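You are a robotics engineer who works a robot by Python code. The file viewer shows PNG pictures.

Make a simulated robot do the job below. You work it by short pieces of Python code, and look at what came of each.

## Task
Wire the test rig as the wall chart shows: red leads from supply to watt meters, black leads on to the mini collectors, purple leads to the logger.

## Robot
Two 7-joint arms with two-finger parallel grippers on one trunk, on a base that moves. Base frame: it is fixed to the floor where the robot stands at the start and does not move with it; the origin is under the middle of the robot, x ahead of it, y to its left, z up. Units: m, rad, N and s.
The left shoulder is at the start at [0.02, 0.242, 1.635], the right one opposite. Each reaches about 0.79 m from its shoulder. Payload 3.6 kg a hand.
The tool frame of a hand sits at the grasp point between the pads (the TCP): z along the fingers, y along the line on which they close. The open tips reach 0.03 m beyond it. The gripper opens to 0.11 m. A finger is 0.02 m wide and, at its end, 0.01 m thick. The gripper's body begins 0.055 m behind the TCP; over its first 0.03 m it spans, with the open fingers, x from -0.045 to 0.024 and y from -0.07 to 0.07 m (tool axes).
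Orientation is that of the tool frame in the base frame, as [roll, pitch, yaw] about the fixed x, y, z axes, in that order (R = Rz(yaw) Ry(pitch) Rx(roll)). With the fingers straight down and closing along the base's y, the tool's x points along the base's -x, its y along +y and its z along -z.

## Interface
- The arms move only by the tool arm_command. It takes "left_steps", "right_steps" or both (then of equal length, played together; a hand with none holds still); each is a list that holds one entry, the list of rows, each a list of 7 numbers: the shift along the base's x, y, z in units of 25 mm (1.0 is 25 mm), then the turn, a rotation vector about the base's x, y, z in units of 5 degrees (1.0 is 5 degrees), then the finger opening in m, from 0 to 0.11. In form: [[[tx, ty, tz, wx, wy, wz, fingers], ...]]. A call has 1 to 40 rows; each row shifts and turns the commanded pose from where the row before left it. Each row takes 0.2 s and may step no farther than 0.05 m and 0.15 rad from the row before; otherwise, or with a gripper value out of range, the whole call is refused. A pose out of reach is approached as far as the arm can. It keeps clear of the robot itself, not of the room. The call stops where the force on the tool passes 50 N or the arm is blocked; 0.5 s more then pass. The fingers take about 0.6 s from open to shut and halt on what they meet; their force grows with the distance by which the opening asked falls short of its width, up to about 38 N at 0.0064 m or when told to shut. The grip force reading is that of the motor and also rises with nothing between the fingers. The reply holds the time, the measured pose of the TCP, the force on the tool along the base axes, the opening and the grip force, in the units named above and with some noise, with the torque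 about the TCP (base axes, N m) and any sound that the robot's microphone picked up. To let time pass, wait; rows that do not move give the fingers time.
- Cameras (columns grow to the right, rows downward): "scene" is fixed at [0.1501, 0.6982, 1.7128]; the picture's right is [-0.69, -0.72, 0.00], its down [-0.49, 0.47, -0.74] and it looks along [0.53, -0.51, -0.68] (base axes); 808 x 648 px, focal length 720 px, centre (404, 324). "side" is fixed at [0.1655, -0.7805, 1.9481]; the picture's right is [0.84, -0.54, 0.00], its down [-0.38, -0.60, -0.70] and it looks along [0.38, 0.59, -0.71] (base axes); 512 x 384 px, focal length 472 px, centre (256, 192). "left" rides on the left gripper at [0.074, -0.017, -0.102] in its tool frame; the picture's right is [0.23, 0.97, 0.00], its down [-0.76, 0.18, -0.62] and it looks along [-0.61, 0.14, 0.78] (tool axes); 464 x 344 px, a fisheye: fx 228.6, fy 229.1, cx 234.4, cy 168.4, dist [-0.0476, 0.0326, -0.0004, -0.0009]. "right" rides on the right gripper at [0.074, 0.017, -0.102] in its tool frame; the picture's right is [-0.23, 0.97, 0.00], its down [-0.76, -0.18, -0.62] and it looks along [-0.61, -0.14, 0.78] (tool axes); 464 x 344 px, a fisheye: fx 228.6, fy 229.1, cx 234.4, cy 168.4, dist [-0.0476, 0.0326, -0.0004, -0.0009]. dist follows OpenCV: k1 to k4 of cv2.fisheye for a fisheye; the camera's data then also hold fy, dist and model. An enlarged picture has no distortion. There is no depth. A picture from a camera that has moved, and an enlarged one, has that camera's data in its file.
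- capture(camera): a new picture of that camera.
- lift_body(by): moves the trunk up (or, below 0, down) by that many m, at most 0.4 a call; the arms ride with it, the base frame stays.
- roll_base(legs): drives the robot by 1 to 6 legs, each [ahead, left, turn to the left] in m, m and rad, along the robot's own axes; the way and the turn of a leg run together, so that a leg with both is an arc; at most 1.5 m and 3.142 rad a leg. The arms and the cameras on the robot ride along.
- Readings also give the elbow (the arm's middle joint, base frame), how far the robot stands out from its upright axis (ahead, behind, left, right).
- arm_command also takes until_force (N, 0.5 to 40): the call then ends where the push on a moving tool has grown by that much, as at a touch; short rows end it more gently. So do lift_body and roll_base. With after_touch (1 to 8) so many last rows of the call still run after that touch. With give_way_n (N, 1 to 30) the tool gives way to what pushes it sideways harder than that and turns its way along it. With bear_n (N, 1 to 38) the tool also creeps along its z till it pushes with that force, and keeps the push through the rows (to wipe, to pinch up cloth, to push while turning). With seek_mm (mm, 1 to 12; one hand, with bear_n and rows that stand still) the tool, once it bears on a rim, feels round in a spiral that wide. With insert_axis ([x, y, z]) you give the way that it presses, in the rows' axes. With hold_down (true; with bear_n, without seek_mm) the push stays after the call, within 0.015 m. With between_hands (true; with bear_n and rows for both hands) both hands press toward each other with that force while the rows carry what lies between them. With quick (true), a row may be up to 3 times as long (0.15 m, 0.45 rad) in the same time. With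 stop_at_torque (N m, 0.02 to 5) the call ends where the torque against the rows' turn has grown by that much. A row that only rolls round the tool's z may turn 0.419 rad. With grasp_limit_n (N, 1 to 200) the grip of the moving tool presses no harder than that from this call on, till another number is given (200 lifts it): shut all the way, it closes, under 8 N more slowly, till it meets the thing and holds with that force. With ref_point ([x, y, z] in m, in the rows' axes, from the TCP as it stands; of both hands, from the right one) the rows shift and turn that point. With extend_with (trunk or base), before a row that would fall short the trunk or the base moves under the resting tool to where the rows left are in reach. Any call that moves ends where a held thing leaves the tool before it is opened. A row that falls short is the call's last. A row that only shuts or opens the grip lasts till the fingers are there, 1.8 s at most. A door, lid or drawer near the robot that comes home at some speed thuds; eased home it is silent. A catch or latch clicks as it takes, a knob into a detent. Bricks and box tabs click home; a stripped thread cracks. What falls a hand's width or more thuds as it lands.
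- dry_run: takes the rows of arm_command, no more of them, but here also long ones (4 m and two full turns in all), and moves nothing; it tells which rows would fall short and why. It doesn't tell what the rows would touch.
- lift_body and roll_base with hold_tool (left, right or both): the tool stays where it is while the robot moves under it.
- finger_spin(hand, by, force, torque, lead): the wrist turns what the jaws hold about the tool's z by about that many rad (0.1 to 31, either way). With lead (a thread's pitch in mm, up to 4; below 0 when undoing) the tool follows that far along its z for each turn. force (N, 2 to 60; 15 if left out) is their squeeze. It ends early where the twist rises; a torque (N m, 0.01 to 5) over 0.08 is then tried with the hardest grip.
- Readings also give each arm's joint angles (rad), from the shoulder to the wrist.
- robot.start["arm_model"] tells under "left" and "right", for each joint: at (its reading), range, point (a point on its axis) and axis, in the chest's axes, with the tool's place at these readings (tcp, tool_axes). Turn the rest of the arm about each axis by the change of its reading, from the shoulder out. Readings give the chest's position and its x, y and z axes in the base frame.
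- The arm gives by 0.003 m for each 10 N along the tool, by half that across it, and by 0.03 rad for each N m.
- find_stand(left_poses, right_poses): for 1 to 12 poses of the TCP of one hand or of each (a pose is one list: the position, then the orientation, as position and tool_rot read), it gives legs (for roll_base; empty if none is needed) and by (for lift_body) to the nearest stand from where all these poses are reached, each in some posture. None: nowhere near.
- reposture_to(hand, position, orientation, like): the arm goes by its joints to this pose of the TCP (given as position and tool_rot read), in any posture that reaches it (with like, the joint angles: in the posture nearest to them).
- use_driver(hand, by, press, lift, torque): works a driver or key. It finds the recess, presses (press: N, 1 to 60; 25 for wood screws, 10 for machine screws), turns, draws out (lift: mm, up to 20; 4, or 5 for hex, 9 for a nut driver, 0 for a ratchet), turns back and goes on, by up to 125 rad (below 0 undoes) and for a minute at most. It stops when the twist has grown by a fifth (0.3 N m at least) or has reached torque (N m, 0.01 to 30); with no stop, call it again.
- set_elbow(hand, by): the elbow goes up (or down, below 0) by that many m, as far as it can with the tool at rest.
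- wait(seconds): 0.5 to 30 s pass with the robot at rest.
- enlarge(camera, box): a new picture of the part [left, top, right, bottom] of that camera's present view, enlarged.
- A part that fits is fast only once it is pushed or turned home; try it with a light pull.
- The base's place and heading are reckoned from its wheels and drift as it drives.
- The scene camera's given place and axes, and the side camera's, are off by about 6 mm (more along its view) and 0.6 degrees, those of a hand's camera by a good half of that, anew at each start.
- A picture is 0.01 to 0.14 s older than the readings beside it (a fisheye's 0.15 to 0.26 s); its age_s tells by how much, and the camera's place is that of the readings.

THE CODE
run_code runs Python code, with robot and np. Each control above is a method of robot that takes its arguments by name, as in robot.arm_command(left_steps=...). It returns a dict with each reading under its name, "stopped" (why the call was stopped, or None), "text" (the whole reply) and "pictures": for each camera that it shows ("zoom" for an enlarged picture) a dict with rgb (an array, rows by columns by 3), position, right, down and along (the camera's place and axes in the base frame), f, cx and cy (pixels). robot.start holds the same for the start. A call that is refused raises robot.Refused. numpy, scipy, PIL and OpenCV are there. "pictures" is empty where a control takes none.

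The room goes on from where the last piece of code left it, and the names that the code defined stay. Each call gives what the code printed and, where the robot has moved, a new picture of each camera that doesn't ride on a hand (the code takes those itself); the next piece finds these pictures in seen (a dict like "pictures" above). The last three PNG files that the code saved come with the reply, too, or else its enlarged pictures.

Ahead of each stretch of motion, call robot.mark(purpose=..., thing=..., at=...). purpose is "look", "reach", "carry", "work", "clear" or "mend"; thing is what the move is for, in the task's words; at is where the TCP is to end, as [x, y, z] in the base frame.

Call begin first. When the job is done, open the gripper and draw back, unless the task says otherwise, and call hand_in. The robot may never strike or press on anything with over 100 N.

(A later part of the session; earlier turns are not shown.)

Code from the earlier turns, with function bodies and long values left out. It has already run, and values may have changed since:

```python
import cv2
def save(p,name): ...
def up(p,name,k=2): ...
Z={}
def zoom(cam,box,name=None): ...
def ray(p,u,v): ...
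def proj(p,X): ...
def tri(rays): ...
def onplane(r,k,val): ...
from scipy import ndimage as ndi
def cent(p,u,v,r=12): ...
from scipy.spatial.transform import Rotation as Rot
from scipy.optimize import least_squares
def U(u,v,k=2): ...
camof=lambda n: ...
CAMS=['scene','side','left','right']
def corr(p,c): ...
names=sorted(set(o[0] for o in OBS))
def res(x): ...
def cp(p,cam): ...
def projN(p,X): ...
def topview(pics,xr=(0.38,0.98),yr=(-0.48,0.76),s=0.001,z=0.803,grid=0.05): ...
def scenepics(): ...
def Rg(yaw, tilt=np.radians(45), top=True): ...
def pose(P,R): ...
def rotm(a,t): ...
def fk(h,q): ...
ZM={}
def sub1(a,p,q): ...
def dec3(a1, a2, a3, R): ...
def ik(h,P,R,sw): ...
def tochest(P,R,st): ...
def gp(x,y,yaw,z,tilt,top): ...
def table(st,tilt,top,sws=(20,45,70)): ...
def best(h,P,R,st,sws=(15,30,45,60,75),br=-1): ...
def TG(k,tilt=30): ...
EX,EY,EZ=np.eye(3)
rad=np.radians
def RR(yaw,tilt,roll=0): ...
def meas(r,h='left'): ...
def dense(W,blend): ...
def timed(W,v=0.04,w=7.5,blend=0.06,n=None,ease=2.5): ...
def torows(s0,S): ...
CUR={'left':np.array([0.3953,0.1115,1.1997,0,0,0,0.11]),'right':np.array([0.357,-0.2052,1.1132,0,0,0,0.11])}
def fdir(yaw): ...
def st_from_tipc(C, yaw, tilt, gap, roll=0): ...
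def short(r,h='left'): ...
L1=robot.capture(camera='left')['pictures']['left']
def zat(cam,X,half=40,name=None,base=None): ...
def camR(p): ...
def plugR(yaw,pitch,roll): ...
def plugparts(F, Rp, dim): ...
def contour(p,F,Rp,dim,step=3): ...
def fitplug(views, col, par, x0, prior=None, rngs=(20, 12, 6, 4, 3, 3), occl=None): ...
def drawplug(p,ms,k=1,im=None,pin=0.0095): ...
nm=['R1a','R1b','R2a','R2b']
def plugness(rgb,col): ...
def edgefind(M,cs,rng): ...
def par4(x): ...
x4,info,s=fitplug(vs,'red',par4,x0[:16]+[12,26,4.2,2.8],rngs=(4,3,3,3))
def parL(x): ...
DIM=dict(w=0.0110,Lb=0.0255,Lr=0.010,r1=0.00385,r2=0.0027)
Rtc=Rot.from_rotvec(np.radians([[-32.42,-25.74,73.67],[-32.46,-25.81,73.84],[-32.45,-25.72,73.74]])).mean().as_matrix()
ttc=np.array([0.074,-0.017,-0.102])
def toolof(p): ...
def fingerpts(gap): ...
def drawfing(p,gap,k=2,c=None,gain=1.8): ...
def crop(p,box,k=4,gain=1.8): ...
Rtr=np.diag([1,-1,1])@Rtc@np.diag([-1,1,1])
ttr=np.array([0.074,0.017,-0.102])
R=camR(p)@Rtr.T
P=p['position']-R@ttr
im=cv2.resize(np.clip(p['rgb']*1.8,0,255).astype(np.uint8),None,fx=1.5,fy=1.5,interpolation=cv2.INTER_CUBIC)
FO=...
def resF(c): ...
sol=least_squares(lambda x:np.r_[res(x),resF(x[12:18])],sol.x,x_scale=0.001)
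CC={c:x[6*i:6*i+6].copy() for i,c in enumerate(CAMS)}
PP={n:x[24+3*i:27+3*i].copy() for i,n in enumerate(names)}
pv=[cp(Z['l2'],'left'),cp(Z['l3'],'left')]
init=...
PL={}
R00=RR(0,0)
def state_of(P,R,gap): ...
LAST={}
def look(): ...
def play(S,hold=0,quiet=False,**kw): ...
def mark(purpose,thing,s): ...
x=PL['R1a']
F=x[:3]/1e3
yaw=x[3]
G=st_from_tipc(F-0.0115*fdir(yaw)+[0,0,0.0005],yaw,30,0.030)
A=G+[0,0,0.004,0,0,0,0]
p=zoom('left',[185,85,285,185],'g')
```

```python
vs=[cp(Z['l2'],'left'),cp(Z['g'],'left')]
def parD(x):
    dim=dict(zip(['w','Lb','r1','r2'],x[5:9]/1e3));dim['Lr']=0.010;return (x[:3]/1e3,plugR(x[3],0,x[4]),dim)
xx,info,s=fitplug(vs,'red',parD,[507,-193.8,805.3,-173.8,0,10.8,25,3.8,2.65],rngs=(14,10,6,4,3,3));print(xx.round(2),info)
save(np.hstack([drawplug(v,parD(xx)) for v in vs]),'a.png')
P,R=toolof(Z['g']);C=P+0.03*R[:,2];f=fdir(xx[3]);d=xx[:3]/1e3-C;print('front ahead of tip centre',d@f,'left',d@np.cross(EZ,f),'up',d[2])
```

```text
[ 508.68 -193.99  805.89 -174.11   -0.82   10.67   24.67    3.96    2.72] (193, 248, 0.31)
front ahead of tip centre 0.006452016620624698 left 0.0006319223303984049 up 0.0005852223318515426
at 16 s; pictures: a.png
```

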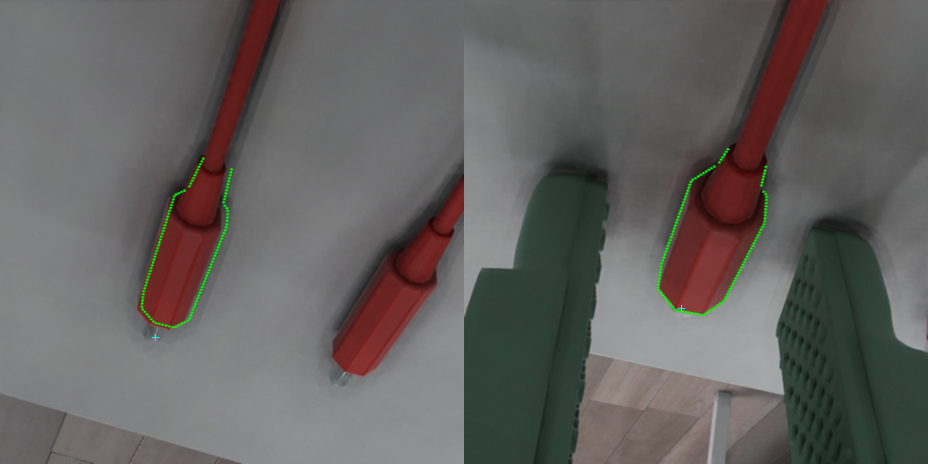

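```python
DIM=dict(w=0.0107,Lb=0.0248,Lr=0.010,r1=0.0039,r2=0.0027);ZT=0.8003;ZP=0.8057
F=xx[:3]/1e3;yaw=xx[3]
G=st_from_tipc(np.r_[F[:2],ZP+0.0003]-0.0115*fdir(yaw),yaw,30,0.030)
mark('reach','red lead plug',G)
S=[(CUR['left']+G)/2+[0,0,0.0006,0,0,0,0],G.copy(),G.copy()];S[-1][6]=0
r=play(S,hold=1)
p=zoom('left',[205,100,275,170],'h')
def parT(p):
    P,R=toolof(p)
    return P,R
def inhand(p,col,x0=None,tilt=30,sig=(3,0.4,0.5,1,2,6),rngs=(14,10,6,4,3,3)):
    # plug pose in the frame of the fingertip centre: ahead, left, up (mm), yaw, pitch, roll (deg)
    P,R=toolof(p);Rb=R@RR(0,tilt).T;C=P+0.03*R[:,2];q=cp(p,'left')
    x0=np.array([11.5,0,-0.3,0,0,0.] if x0 is None else x0,float)
    par=lambda x:(C+Rb@x[:3]/1e3,Rb@plugR(*x[3:6]),DIM)
    x,info,s=fitplug([q],col,par,x0,prior=lambda x:(x-x0)/np.array(sig)*1.0,rngs=rngs)
    return x,info,par(x),q
xh,info,m,q=inhand(p,'red',sig=(5,5,5,5,5,10));print(xh.round(2),info)
xh,info,m,q=inhand(p,'red',sig=(5,5,0.1,5,5,10));print(xh.round(2),info)
save(drawplug(q,m,k=2),'a.png')
```

```text
stopped=None; clock=17.7; position=[0.5367, -0.1934, 0.8312]; tool_rot=[-3.138, 0.528, 0.104]; wrist_force=[0.4, -0.8, 0.1]; moment=[-0.01, 0.02, 0.03]; finger_gap=0.0098; finger_force=38.2; joint angles=[0.787, 0.548, -1.239, 1.805, 1.819, -1.662, -0.784]; elbow=[0.6744, 0.1038, 1.0213]
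   rows 4 off goal mm/deg [ 0.22 -1.52 -0.12  0.08  0.26 -0.13]
[16.77  0.59 -1.69  0.37  2.89  1.5 ] (103, 177, 0.31)
[16.64  0.58 -1.63  0.39  2.81  1.58] (102, 177, 0.27)
at 18 s; pictures: scene, side, a.png
```

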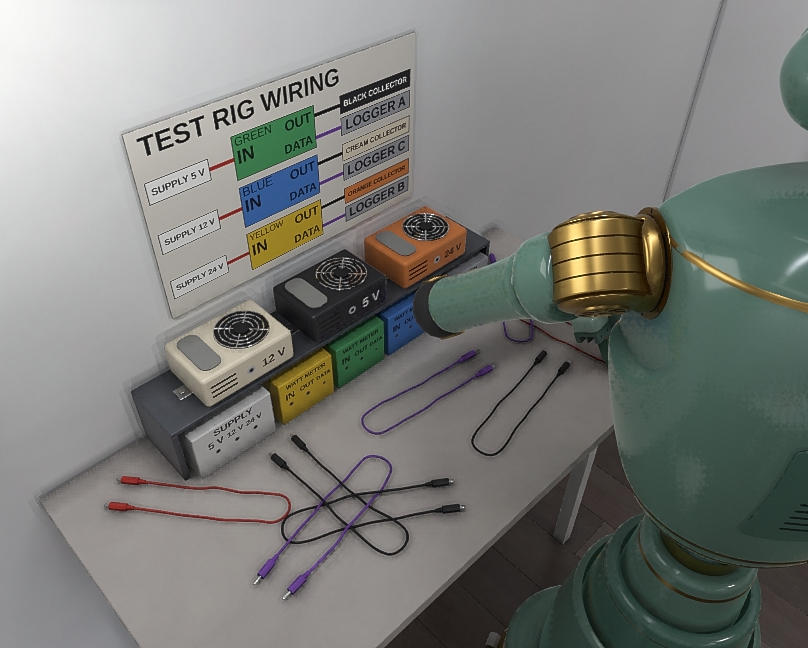

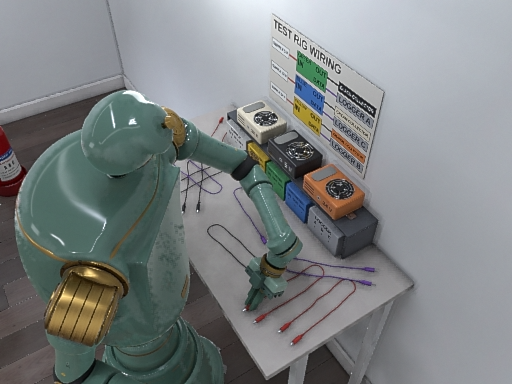

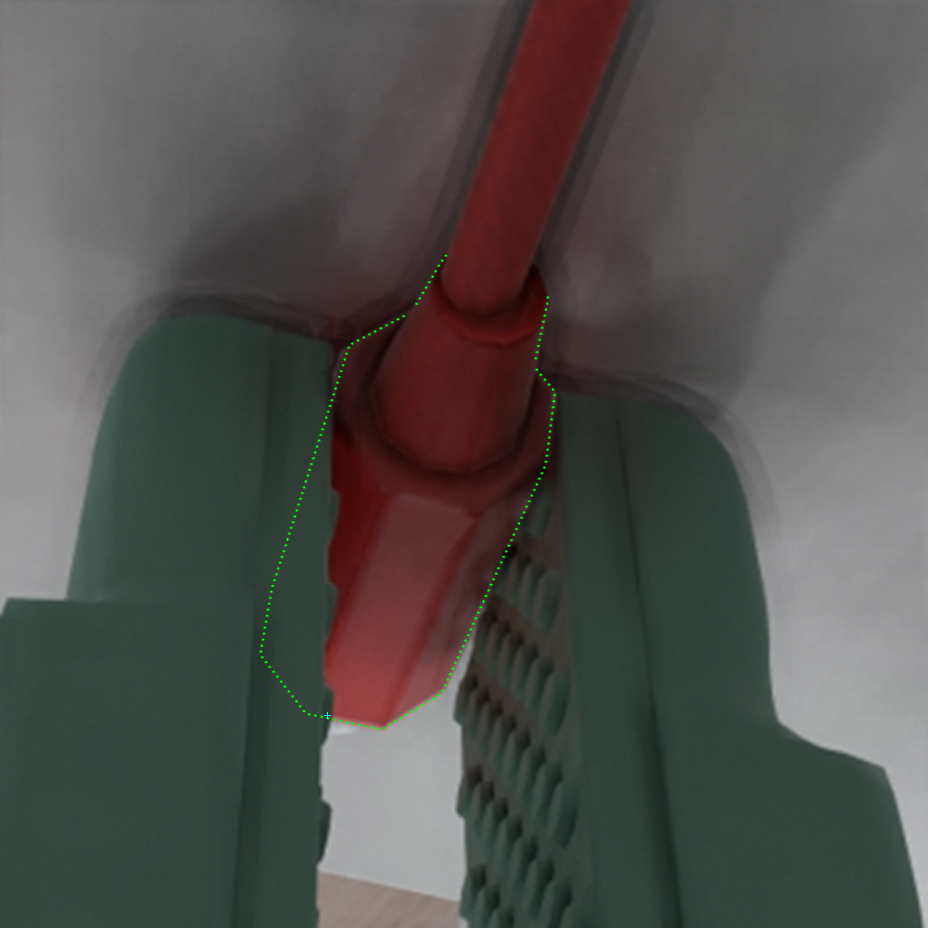

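```python
def fingermask(p):
    f=ndi.gaussian_filter(p['rgb'].astype(float),(1.2,1.2,0));return (f[...,1]-f[...,0]>7)&(f[...,1]-f[...,2]>2)
def occl_near(p,Q,N):
    # drop outline points whose inner side is covered by a finger
    M=p.setdefault('_fm',fingermask(p)).astype(float);w=np.ones(len(Q))
    for t in (3,6):
        X=Q-t*N;w*=ndi.map_coordinates(M,[X[:,1],X[:,0]],order=0,mode='nearest')<0.5
    return w
def inhand(p,col,x0=None,tilt=30,sig=(3,0.4,0.5,1,2,6),rngs=(12,8,6,4,3,3),PR=None,xs=None):
    P,R=PR if PR is not None else toolof(p);Rb=R@RR(0,tilt).T;C=P+0.03*R[:,2];q=cp(p,'left')
    x0=np.array([11.5,0,-0.3,0,0,0.] if x0 is None else x0,float)
    par=lambda x:(C+Rb@x[:3]/1e3,Rb@plugR(*x[3:6]),DIM)
    x,info,s=fitplug([q],col,par,x0 if xs is None else xs,prior=lambda x:(x-x0)/np.array(sig),rngs=rngs,occl=occl_near)
    return x,info,par(x),q
ims=[]
for sig in [(1e-3,)*6,(5,0.5,1e-3,0.5,1e-3,10),(5,0.5,1e-3,0.5,5,10),(5,0.5,5,0.5,5,10)]:
    xh,info,m,q=inhand(Z['h'],'red',sig=sig);print(xh.round(2),info);im=drawplug(q,m)
    c=np.linspace(0,2*np.pi,40)
    for xx_,rr_ in ((-DIM['Lb']-DIM['Lr'],DIM['r2']),(-DIM['Lb'],DIM['r1'])):
        for uv in projN(q,m[0]+np.c_[np.full(40,xx_),rr_*np.cos(c),rr_*np.sin(c)]@m[1].T): cv2.circle(im,tuple(np.round(uv*16).astype(int)),8,(255,255,0),-1,cv2.LINE_AA,4)
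    ims.append(im[90:400,100:320])
save(cv2.resize(np.hstack(ims),None,fx=1.5,fy=1.5,interpolation=cv2.INTER_CUBIC),'a.png')
up(zat('side',[0.515,-0.2,0.815],40),'b.png',1.5)
```

```text
[11.5 -0.  -0.3  0.   0.   0. ] (67, 177, 1.12)
[13.5   0.2  -0.3   0.96  0.    6.23] (100, 172, 0.5)
[13.74  0.17 -0.3   0.62  1.18  3.41] (100, 175, 0.55)
[16.75  0.58 -1.67  0.36  2.89  1.33] (103, 177, 0.31)
at 18 s; pictures: a.png, b.png
```

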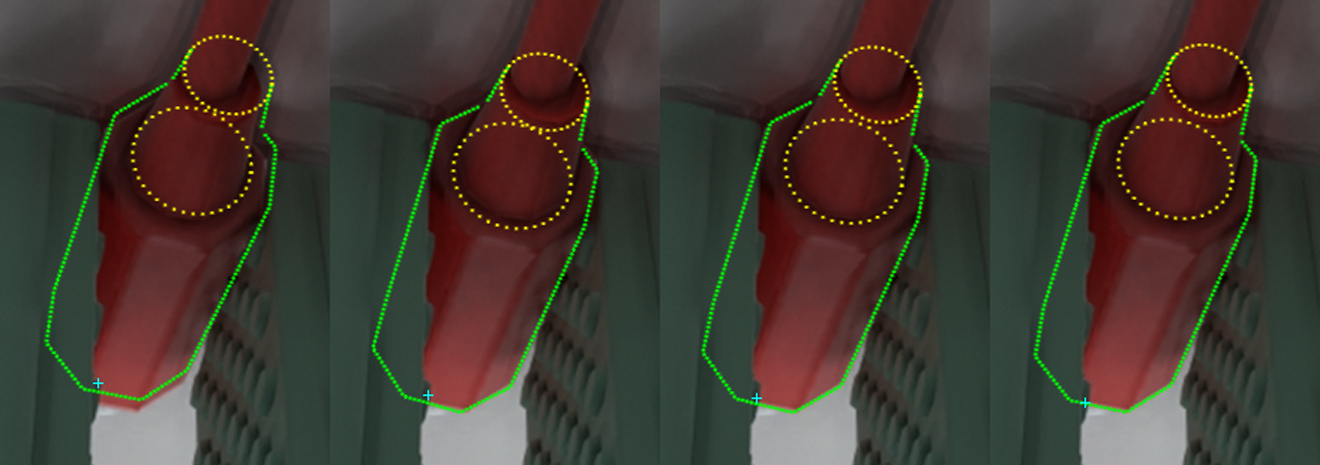

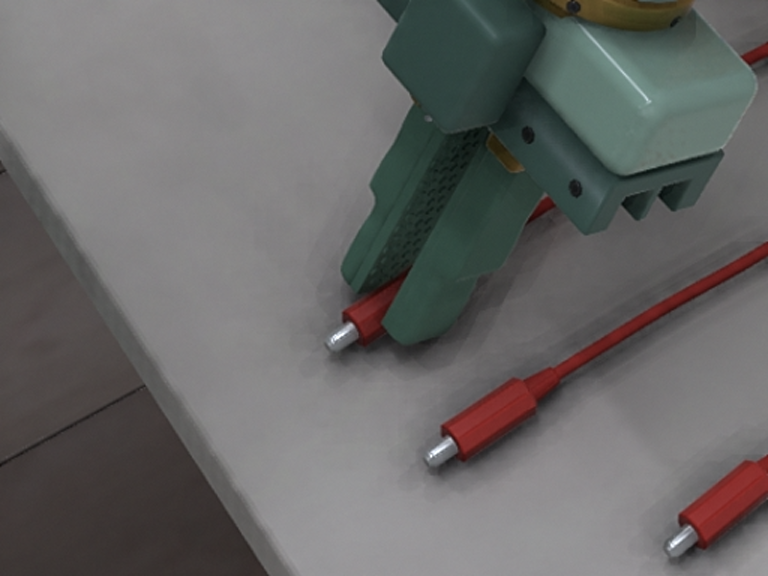

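```python
# registration map -> robot frame from the four red plugs
A_=[];B_=[];dy=[]
for i,n in enumerate(nm):
    x0_=PL[n].copy();o=pv[0]['position'];F0=onplane((o,x0_[:3]/1e3-o),2,ZP)
    x,info,s=fitplug([pv[i//2]],'red',lambda x:(np.r_[x[:2]/1e3,ZP],plugR(x[2],0,0),DIM),[F0[0]*1e3,F0[1]*1e3,x0_[3]],rngs=(6,4,3,3));print(n,x.round(2),info,x4[4*i:4*i+4].round(2));dy.append(x[2]-x4[4*i+3])
REG=dict(th=rad(np.mean(dy)));Rz=rotm(EZ,REG['th']);REG['t']=np.r_[(np.array([0.5087,-0.194,0])-Rz@np.r_[x4[:2]/1e3,0])[:2],0.0023]
def m2o(X): return rotm(EZ,REG['th'])@X+REG['t']
print(np.degrees(REG['th']),m2o(PP['Gin']))
def dry(S):
    d=robot.dry_run(left_steps=[torows(CUR['left'],S)]);print('dry:',len(S),d['text']);return 'every row is in reach' in d['text']
def ins_state(sock,xh,standoff,pin=0.0095,tilt=30,yaw=None):
    yaw=np.degrees(REG['th']) if yaw is None else yaw
    Rb=RR(yaw,tilt)@RR(0,tilt).T;tip=xh[:3]/1e3+plugR(*xh[3:6])[:,0]*pin
    return st_from_tipc(sock-standoff*fdir(np.degrees(REG['th']))-Rb@tip,yaw,tilt,0)
XH=np.array([13.6,0.2,-0.3,0.5,0.5,0])
T=ins_state(m2o(PP['Gin']),XH,0.025);print(T)
CUR['left']=np.r_[G[:6],0]
c=CUR['left']
S=timed([c,c+[0.01,0.005,0.10,4,0,0,0],[0.64,0.04,0.98,-75,30,0,0],T+[-0.035,-0.01,0.04,-4,0,0,0],T],blend=0.07)
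dry(S)
```

```text
R1a [ 507.42 -193.45 -173.86] (121, 121, 0.41) [ 505.58 -201.2   805.55 -175.05]
R1b [ 512.6  -237.95 -174.19] (122, 122, 0.08) [ 509.98 -246.85  805.64 -175.39]
R2a [ 554.44 -293.31 -170.25] (94, 94, 0.16) [ 552.18 -304.29  805.82 -171.15]
R2b [ 562.23 -337.82 -170.15] (104, 104, 0.18) [ 559.18 -349.84  805.91 -171.19]
1.085333780902772 [0.81873843 0.18286337 0.84039127]
[ 0.75565583  0.18138533  0.86658913  1.08533378 30.          0.
  0.        ]
dry: 28 left hand would fall short: row 11, 12, 13, 14, 15, 16, 17, 18, 19 (row 11: joint 4 at its end (1 is at the shoulder); short by 0.016 m and 0.105 rad; another posture of the arm reaches the last pose; with extend_with the robot looks for a place from which the rows are in reach)
at 18 s; pictures: scene, side
```

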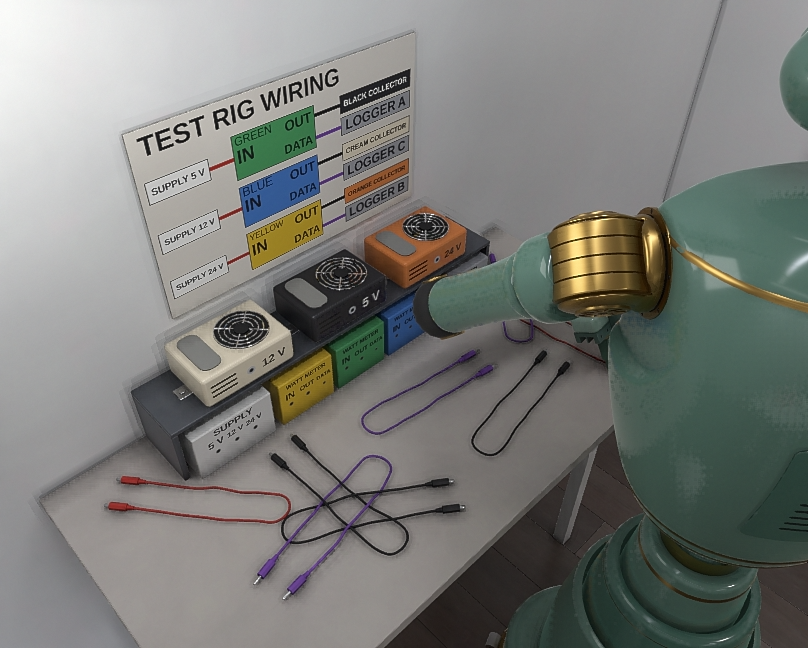

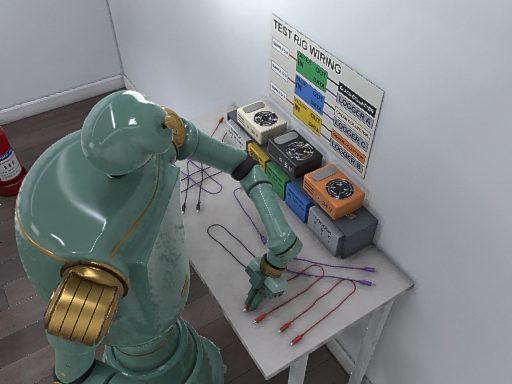

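```python
for q4 in (0.3,0.5,2.2,2.3,2.4,2.5):
    q=np.zeros(7);q[3]=q4;pts=fk('left',q)[2];print(q4,np.linalg.norm(pts[5]-pts[1]).round(3))
def shoulder():
    r=LAST['r'];return np.array(r['chest position'])+np.array(r['chest axes']).T@ZM['left']['S']
def wd(S): 
    sh=shoulder();return np.array([np.linalg.norm(s[:3]-0.19*RR(*s[3:6])[:,2]-sh) for s in S])
print(shoulder())
S=timed([c,c+[0.02,0.0,0.09,6,0,0,0],[0.71,-0.04,0.95,-75,24,0,0],T+[-0.018,-0.03,0.035,-8,-2,0,0],T],blend=0.07)
print(wd(S).round(3));dry(S)
```

```text
0.3 0.602
0.5 0.596
2.2 0.325
2.3 0.299
2.4 0.273
2.5 0.246
[0.44551966 0.1068318  1.23432046]
[0.412 0.4   0.38  0.362 0.348 0.335 0.324 0.315 0.306 0.298 0.292 0.287
 0.282 0.277 0.273 0.269 0.264 0.261 0.258 0.256 0.256 0.257 0.261 0.268
 0.281 0.299 0.305]
dry: 27 every row is in reach
at 18 s; pictures: scene, side
```

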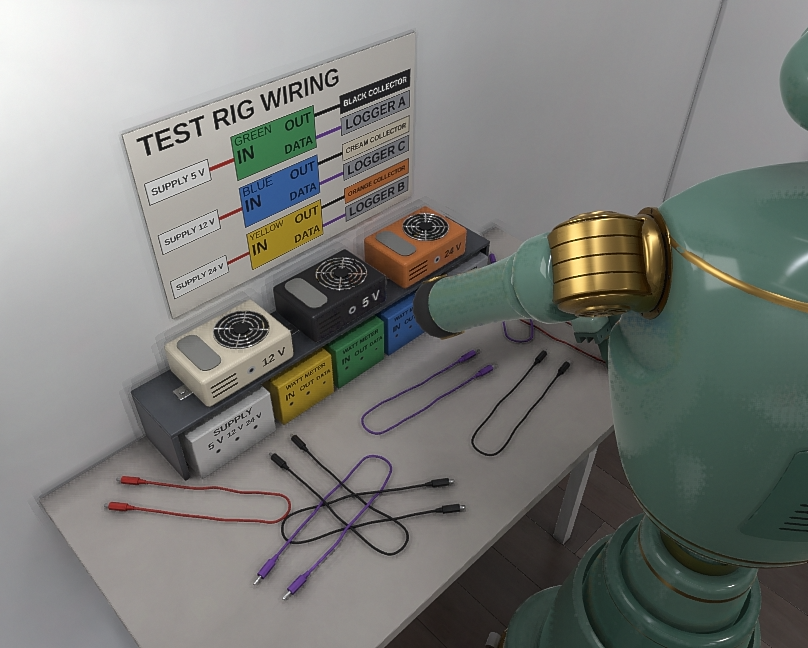

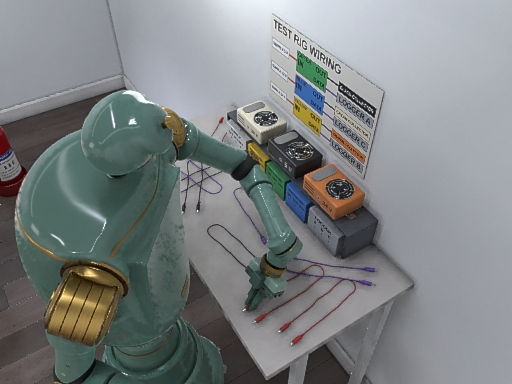

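```python
def look():
    p=robot.capture(camera='left')['pictures']['left'];LAST['p']=p;return p
def play(S,hold=0,**kw):
    rows=torows(CUR['left'],S)
    for i in range(hold): rows.append([0,0,0,0,0,0,rows[-1][6]])
    assert len(rows)<=40,len(rows)
    r=robot.arm_command(left_steps=[rows],**kw);LAST['r']=r;goal=np.array(S[-1]);CUR['left']=goal.copy()
    p=look();a=state_of(*toolof(p),goal[6]);b=state_of(*meas(r),goal[6]);k=np.array([1e3,1e3,1e3,1,1,1])
    for s in (a,b): s[3]+=360*np.round((goal[3]-s[3])/360)
    LAST['meas']=0.65*a+0.35*b
    print('t=%.1f rows=%d stop=%s F=%s M=%s gap=%s grip=%s q=%s'%(r['clock'],len(rows),r['stopped'],r['left_wrist_force'],r['left_moment'],r['left_finger_gap'],r['left_finger_force'],np.round(r['left_joint angles'],2)))
    print('   off goal cam',((a-goal)[:6]*k).round(1),'tcp',((b-goal)[:6]*k).round(1),'chest z',r['chest position'][2])
    for l in r['text'].split('\n'):
        if l.split(':')[0] not in r or not l.startswith(('left','right','clock','trunk','robot','stands','chest','stopped')): print('  >>',l)
    if r['stopped'] or np.linalg.norm((LAST['meas']-goal)[:3])>0.004: CUR['left']=LAST['meas'].copy();print('   resynced')
    return r
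mark('carry','red lead plug to green watt meter IN',T)
r=play(S)
up(LAST['p'],'a.png')
p=zoom('left',[150,60,330,240],'i');up(p,'b.png')
```

```text
t=23.5 rows=27 stop=None F=[0.2, -0.5, 0.6] M=[0.01, 0.01, 0.02] gap=0.0098 grip=38.2 q=[ 0.48  1.74 -1.41  2.28  0.43 -1.02  2.35]
   off goal cam [ 1.1 -3.1 -1.  -0.2 -0.1  0.3] tcp [ 0.9 -2.2 -0.3 -0.1 -0.   0.3] chest z 1.2362
at 24 s; pictures: scene, side, a.png, b.png
```

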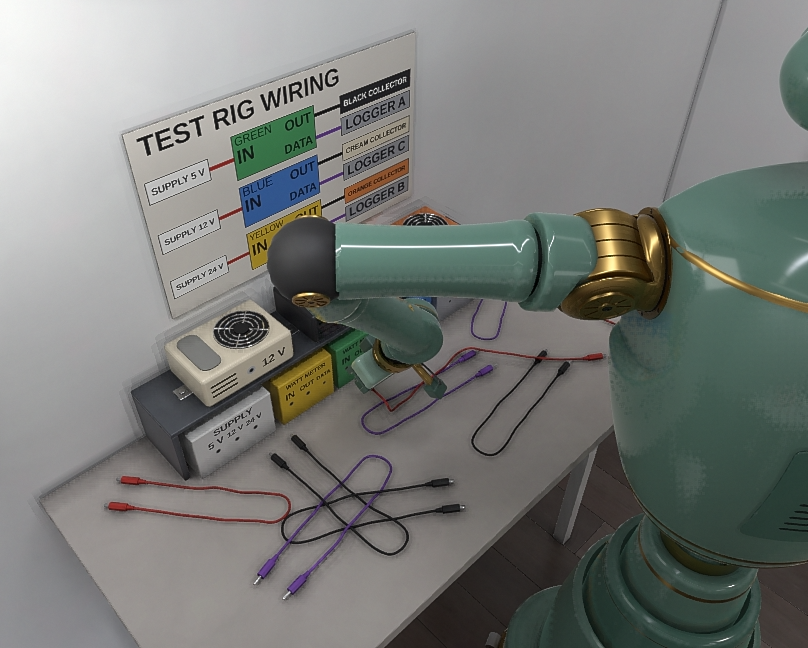

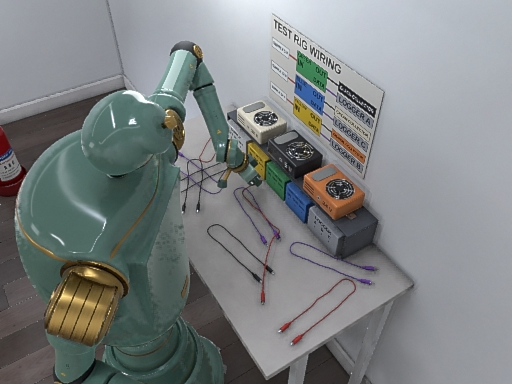

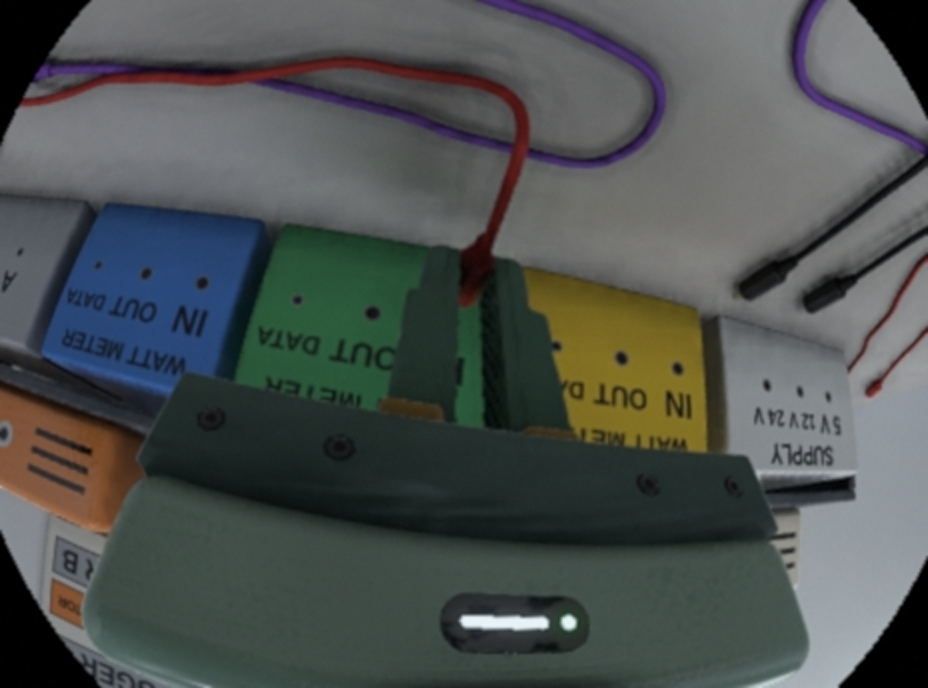

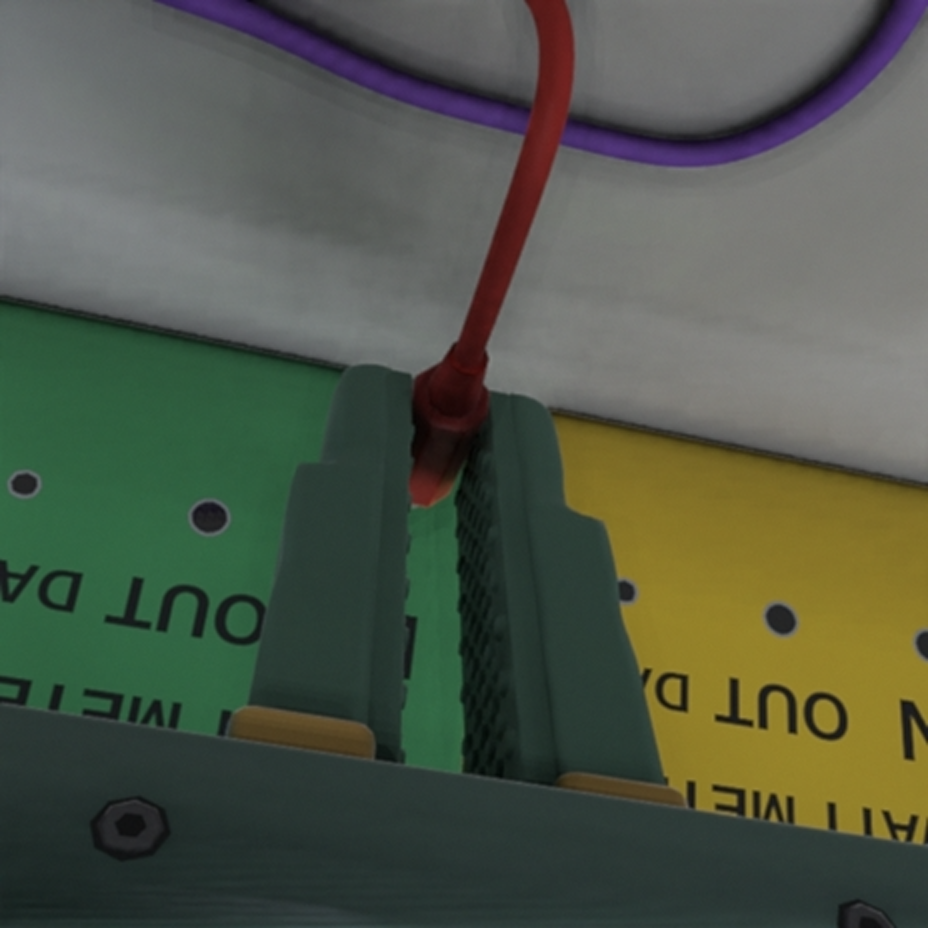

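```python
ys=np.array([289,255,221,151,117,83,34,0,-34,-83,-117,-151,-221,-255,-289])/1e3
RIG={n:np.array([0,y,0.]) for n,y in zip(['S5','S12','S24','Yin','Yout','Ydata','Gin','Gout','Gdata','Bin','Bout','Bdata','LA','LB','LC'],ys)}
RIG.update(Ccream=np.array([0.0187,0.2,0.0981]),Cblack=np.array([0.0187,0,0.0981]),Corange=np.array([0.0187,-0.2,0.0981]))
Rr,_=Rot.align_vectors(np.array([PP[n]-PP['Gout'] for n in RIG]),np.array(list(RIG.values())));thm=Rr.as_euler('ZYX')[0]
print(np.degrees(thm),np.round([1e3*(rotm(EZ,-thm)@(PP[n]-PP['Gout'])-RIG[n]) for n in RIG],1).T)
RG=dict(o=m2o(PP['Gout']),th=REG['th']+thm)
def sock(n): return RG['o']+rotm(EZ,RG['th'])@RIG[n]
small=lambda n:n.endswith('data') or n[0]=='L'
USED=set()
def patch(q,X,half=0.010,s=0.0001):
    g=np.arange(-half,half+s/2,s);Rz=rotm(EZ,RG['th']);A=X+g[None,:,None]*(-Rz[:,1])+g[:,None,None]*(-EZ)
    uv=projN(q,A).astype(np.float32);return cv2.remap(q['rgb'],uv[...,0],uv[...,1],cv2.INTER_CUBIC,borderMode=cv2.BORDER_REPLICATE),g
def findsock(q,n,X,search=0.005):
    im,g=patch(q,X);Y=ndi.gaussian_filter(im.astype(float).mean(2),1.5);r0=19 if small(n) else 29
    yy,xx=np.mgrid[-45:46,-45:46];rr=np.hypot(xx,yy)
    Tm=(np.where((rr>r0+1)&(rr<r0+5),1.,0)/((rr>r0+1)&(rr<r0+5)).sum()-np.where((rr<r0-2)&(rr>r0-9),1.,0)/((rr<r0-2)&(rr>r0-9)).sum()).astype(np.float32)
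    sc=cv2.filter2D(np.log(Y+10).astype(np.float32),-1,Tm);c0=len(g)//2;k=int(search/1e-4)
    w=sc[c0-k:c0+k+1,c0-k:c0+k+1];i,j=np.unravel_index(np.argmax(w),w.shape);c=np.array([j-k+c0,i-k+c0],float)
    a=np.linspace(0,2*np.pi,48,endpoint=False);ts=np.arange(r0-9,r0+9,0.5);D=np.c_[np.cos(a),np.sin(a)]
    for it in range(2):
        Pn=c+ts[None,:,None]*D[:,None];v=ndi.map_coordinates(Y,[Pn[...,1],Pn[...,0]],order=1,mode='nearest');gr=v[:,2:]-v[:,:-2]
        ww=np.clip(gr-0.6*gr.max(1,keepdims=True),0,None)+1e-9;t=(ww*ts[1:-1]).sum(1)/ww.sum(1);E=c+t[:,None]*D;ok=gr.max(1)>1.5
        if ok.sum()<10: return None,0,im,0
        s=least_squares(lambda x:np.r_[(np.hypot(*(E-x[:2]).T)-x[2])[ok],(x[2]-r0)*0.3],[*c,r0],loss='cauchy',f_scale=0.7);c=s.x[:2]
    fr=(np.abs(s.fun[:-1])<1.3).sum()/48
    Rz=rotm(EZ,RG['th']);Xf=X+(c[0]-c0)*1e-4*(-Rz[:,1])+(c[1]-c0)*1e-4*(-EZ)
    cv2.circle(im,tuple(np.round(c*16).astype(int)),int(s.x[2]*16),(0,255,0) if fr>0.7 else (255,0,0),1,cv2.LINE_AA,4);cv2.putText(im,n,(2,16),0,0.6,(255,255,255),1)
    return proj(q,Xf),fr,im,s.x[2]
def setpose(p,s):
    # picture with the camera placed by the commanded tool state s
    R=RR(*s[3:6]);q=dict(p);q['position']=s[:3]+R@ttc;q['right'],q['down'],q['along']=(R@Rtc).T;q.pop('_fm',None);return q
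def locate(search=0.005,maxd=0.19,extra=()):
    s=CUR['left'];base=setpose(LAST['p'],s);qb=cp(base,'left');obs=[];ims=[];Cc=s[:3]
    for n in RIG:
        X=sock(n)
        if n in USED or (abs(X[1]-Cc[1])>maxd and n not in extra): continue
        uv=proj(qb,X)
        if not(25<uv[0]<440 and 15<uv[1]<330): continue
        if uv[1]>186+ (uv[0]-95)*0.14-4 and 68<uv[0]<392: continue   # behind the palm
        q=cp(setpose(zat('left',X,24,None,base),s),'left');c,fr,im,rr=findsock(q,n,X,search);ims.append(im[30:171,30:171].copy());cv2.putText(ims[-1],n,(2,14),0,0.5,(255,255,255),1)
        if fr>0.7: obs.append((n,q,c))
    # rig pose as seen from the commanded camera
    piv=s[:3]+0.04*RR(*s[3:6])[:,2];piv[0]=sock('Gout')[0]
    mv=lambda x,X:Rot.from_rotvec(np.radians(x[3:])).apply(X-piv)+piv+x[:3]/1e3
    def f(x): return np.r_[np.concatenate([(proj(q,mv(x,sock(n)))-c)/(q['f']/0.2*0.0001) for n,q,c in obs]),x[:3]/5,x[3:]/np.array([0.4,0.2,0.4])]
    so=least_squares(f,np.zeros(6),loss='soft_l1');x=so.x
    print('rig shift mm/deg',x.round(2),'from',[o[0] for o in obs],'res(0.1mm) max %.1f'%np.abs(so.fun[:-6]).max())
    LAST['socks']=np.hstack(ims);LAST['mv']=lambda X:mv(x,X);LAST['rigx']=x;LAST['obs']=obs
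    return x
x=locate(search=0.006,maxd=0.26);save(LAST['socks'],'a.png')
def seeplug(col,x0,tilt=30,sig=(5,0.5,0.05,0.5,1.0,8)):
    p=setpose(zoom('left',[205,100,275,170]),CUR['left']);xh,info,m,q=inhand(p,col,x0=x0,tilt=tilt,sig=sig);print('in hand',xh.round(2),info);LAST['hq']=q;LAST['hm']=m
    return xh,m,q
xh,m,q=seeplug('red',XH)
tip=m[0]+0.0095*m[1][:,0];print('socket - tip',(LAST['mv'](sock('Gin'))-tip).round(4))
save(drawplug(q,m),'b.png')
```

```text
0.08236148033410558 [[-0.1 -0.  -0.  -0.  -0.  -0.1  0.   0.   0.  -0.   0.  -0.1 -0.  -0.1
  -0.1  0.1  0.1  0.1]
 [ 0.3  0.3  0.2  0.2  0.1  0.   0.   0.  -0.1 -0.2 -0.3 -0.3 -0.4 -0.6
  -0.6  0.4  0.2 -0.2]
 [-0.  -0.  -0.  -0.   0.  -0.   0.   0.   0.  -0.  -0.   0.   0.  -0.
  -0.   0.2  0.1  0.2]]
rig shift mm/deg [-0.17 -0.55 -0.83 -0.24 -0.    0.  ] from ['S5', 'S12', 'S24', 'Yin', 'Yout', 'Ydata', 'Gout', 'Gdata', 'Bin', 'Bout', 'Bdata'] res(0.1mm) max 0.8
in hand [ 1.476e+01 -1.000e-02 -9.200e-01 -4.500e-01  1.410e+00  1.070e+00] (97, 176, 0.2)
socket - tip [ 0.0237  0.0003 -0.0004]
at 24 s; pictures: a.png, b.png
```

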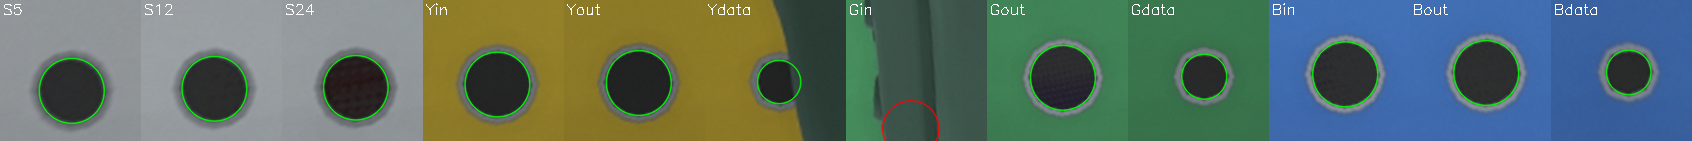

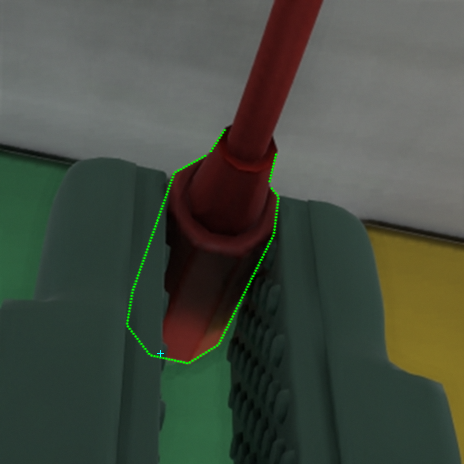

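```python
def adopt():
    # move the rig model to where it was last seen
    x=LAST['rigx'];RG['o']=LAST['mv'](RG['o']);RG['th']+=rad(x[5])
def aim(n,m,pin,depth):
    # tool state that puts the pin's tip `depth` into the socket, plug square to the face
    c=CUR['left'];Rt=RR(*c[3:6]);tip=m[0]+pin*m[1][:,0];loc=Rt.T@(tip-c[:3]);ax=m[1][:,0]
    nrm=LAST['mv'](sock(n)+0.01*fdir(np.degrees(RG['th'])))-LAST['mv'](sock(n));nrm/=np.linalg.norm(nrm)
    s=c.copy();dyaw=np.degrees(np.arctan2(nrm[1],nrm[0])-np.arctan2(ax[1],ax[0]));dp=np.degrees(np.arcsin(nrm[2])-np.arcsin(ax[2]))
    if abs(dyaw)>1.0: s[3]+=dyaw
    if abs(dp)>1.5: s[4]+=dp*0.7
    s[:3]=LAST['mv'](sock(n))+depth*nrm-RR(*s[3:6])@loc
    return s,nrm
xh,m,q=seeplug('red',np.array([13.5,0,-0.25,0,0,0]),sig=(5,0.5,1e-3,0.3,0.5,8))
tip=m[0]+0.0095*m[1][:,0];print('socket - tip',(LAST['mv'](sock('Gin'))-tip).round(4))
A,nrm=aim('Gin',m,0.0095,-0.004);Hs,_=aim('Gin',m,0.0095,0.0095)
mark('carry','red lead plug into green watt meter IN',Hs)
S=list(timed([CUR['left'],A],v=0.005,ease=1))+[A+np.r_[nrm*d,0,0,0,0] for d in np.arange(0.002,0.0171,0.0015)]
r=play(S,until_force=8)
print('short of home mm',1e3*(Hs-LAST['meas'])[:3])
up(zoom('left',[170,80,310,220]),'a.png',1.3)
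up(zat('side',sock('Gin')-[0.0,0.013,0],43),'b.png',1.3)
```

```text
in hand [13.3  -0.22 -0.25 -0.31  0.49  1.25] (99, 177, 0.21)
socket - tip [ 0.0251  0.0005 -0.0009]
t=27.3 rows=17 stop=stopped in row 15 (left hand): the force on the tool changed by as much as was asked; the commanded pose now lies on the row's line, as far along as the tool got F=[-1.6, 0.1, 1.1] M=[-0.02, -0.02, -0.01] gap=0.0098 grip=38.1 q=[ 0.5   1.73 -1.36  2.19  0.5  -0.93  2.23]
   off goal cam [-10.4  -2.7  -0.7  -0.3  -0.3  -0.2] tcp [-8.9 -3.3  0.4 -0.3 -0.4 -0.2] chest z 1.2362
   resynced
short of home mm [6.3435906  2.87270014 0.2893612 ]
at 27 s; pictures: scene, side, a.png, b.png
```

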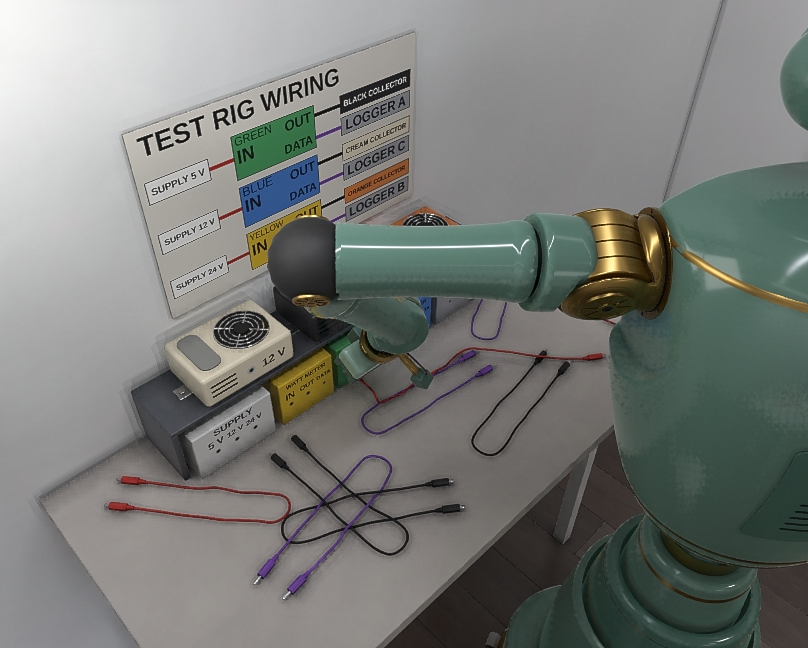

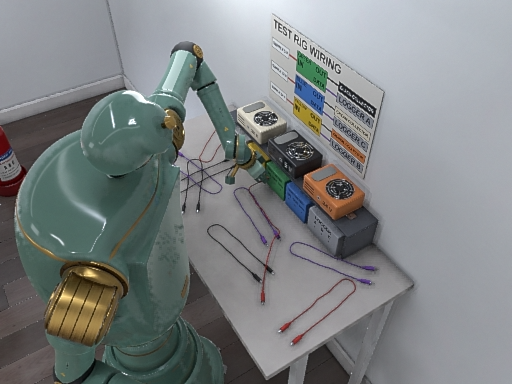

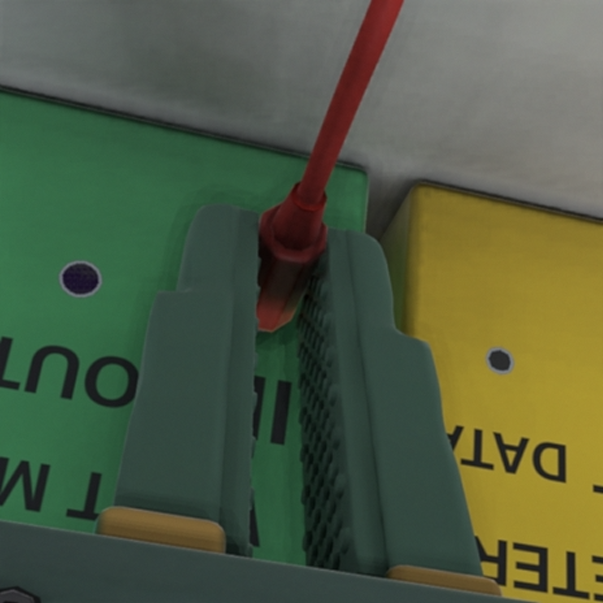

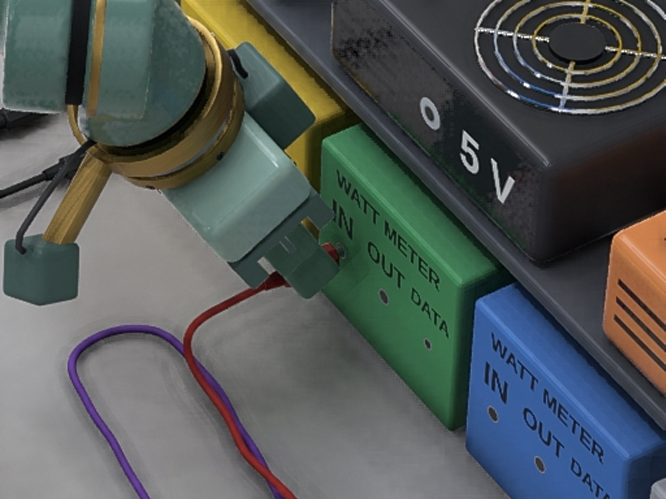

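```python
x=locate(search=0.005);adopt()
xh,m,q=seeplug('red',np.array([13.3,0,-0.25,0,0,0]),sig=(5,0.5,1e-3,0.3,0.5,8))
tip=m[0]+0.0095*m[1][:,0];print('socket - tip',(sock('Gin')-tip).round(4))
p=zat('side',sock('Gin')-[0.0,0.013,0],43);save(crop(p,(200,150,320,240),6,1.3),'a.png')
```

```text
rig shift mm/deg [ 0.42 -3.17 -2.36  0.06  0.   -0.11] from ['Yin', 'Yout', 'Ydata', 'Gout', 'Gdata', 'Bin', 'Bout', 'Bdata'] res(0.1mm) max 0.3
in hand [13.89 -0.16 -0.25 -0.41  1.49  1.25] (96, 178, 0.18)
socket - tip [-0.003   0.0002 -0.0012]
at 27 s; pictures: a.png
```

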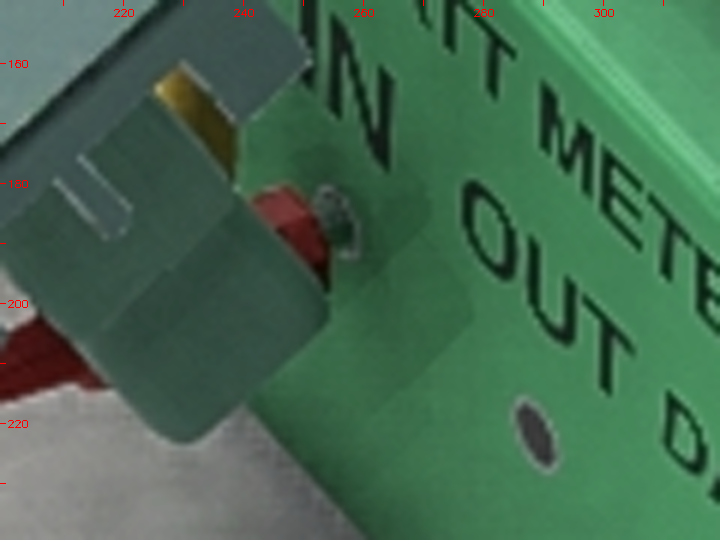

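```python
c=CUR['left'].copy();nrm=fdir(np.degrees(RG['th']))
mark('work','push red plug home in green IN',c+np.r_[nrm*0.005,0,0,0,0])
S=[c+np.r_[nrm*d+EZ*0.0005,0,0,0,0] for d in np.arange(0.001,0.0111,0.001)]
r=play(S,until_force=18);print(1e3*(CUR['left']-c)[:3]);print(r['text'][-300:])
x=locate(search=0.005)
xh,m,q=seeplug('red',np.array([15.5,0,-1.2,0,0,0]),sig=(5,0.5,1,0.3,0.5,8))
print('socket - front',(LAST['mv'](sock('Gin'))-m[0]).round(4))
p=zat('side',sock('Gin')-[0.0,0.013,0],43);save(crop(p,(200,150,320,240),6,1.3),'a.png');save(drawplug(q,m),'b.png')
```

```text
t=29.8 rows=11 stop=None F=[-13.0, 0.3, 5.2] M=[0.03, 0.26, 0.02] gap=0.0098 grip=37.9 q=[ 0.5   1.72 -1.34  2.17  0.55 -0.92  2.19]
   off goal cam [-5.6  0.6 -0.7  0.4 -0.5  0.1] tcp [-5.3 -0.8 -0.   0.4 -0.6  0.1] chest z 1.2361
  >> heard: snap
   resynced
[5.50892187 0.29041677 0.07067895]
 of: [6.283, -0.873]
trunk travel left (down, up): [-0.35, 0.413]
robot x, y, heading: [0.2482, -0.0487, -0.674]
stands out: [0.313, 0.308, 0.617, 0.375]
chest position: [0.2791, -0.0702, 1.2361]
chest axes: [[0.7794, -0.6176, -0.1056], [0.6211, 0.7837, 0.0011], [0.082, -0.0664, 0.9944]]
heard: snap
rig shift mm/deg [ 0.77  0.57 -0.29  0.06  0.    0.14] from ['S24', 'Yin', 'Yout', 'Ydata', 'Gout', 'Gdata', 'Bin', 'Bout', 'Bdata'] res(0.1mm) max 0.3
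in hand [14.77 -0.02 -0.61 -0.45  2.19  0.91] (89, 179, 0.12)
socket - front [ 0.0011  0.0002 -0.0007]
at 30 s; pictures: scene, side, a.png, b.png
```

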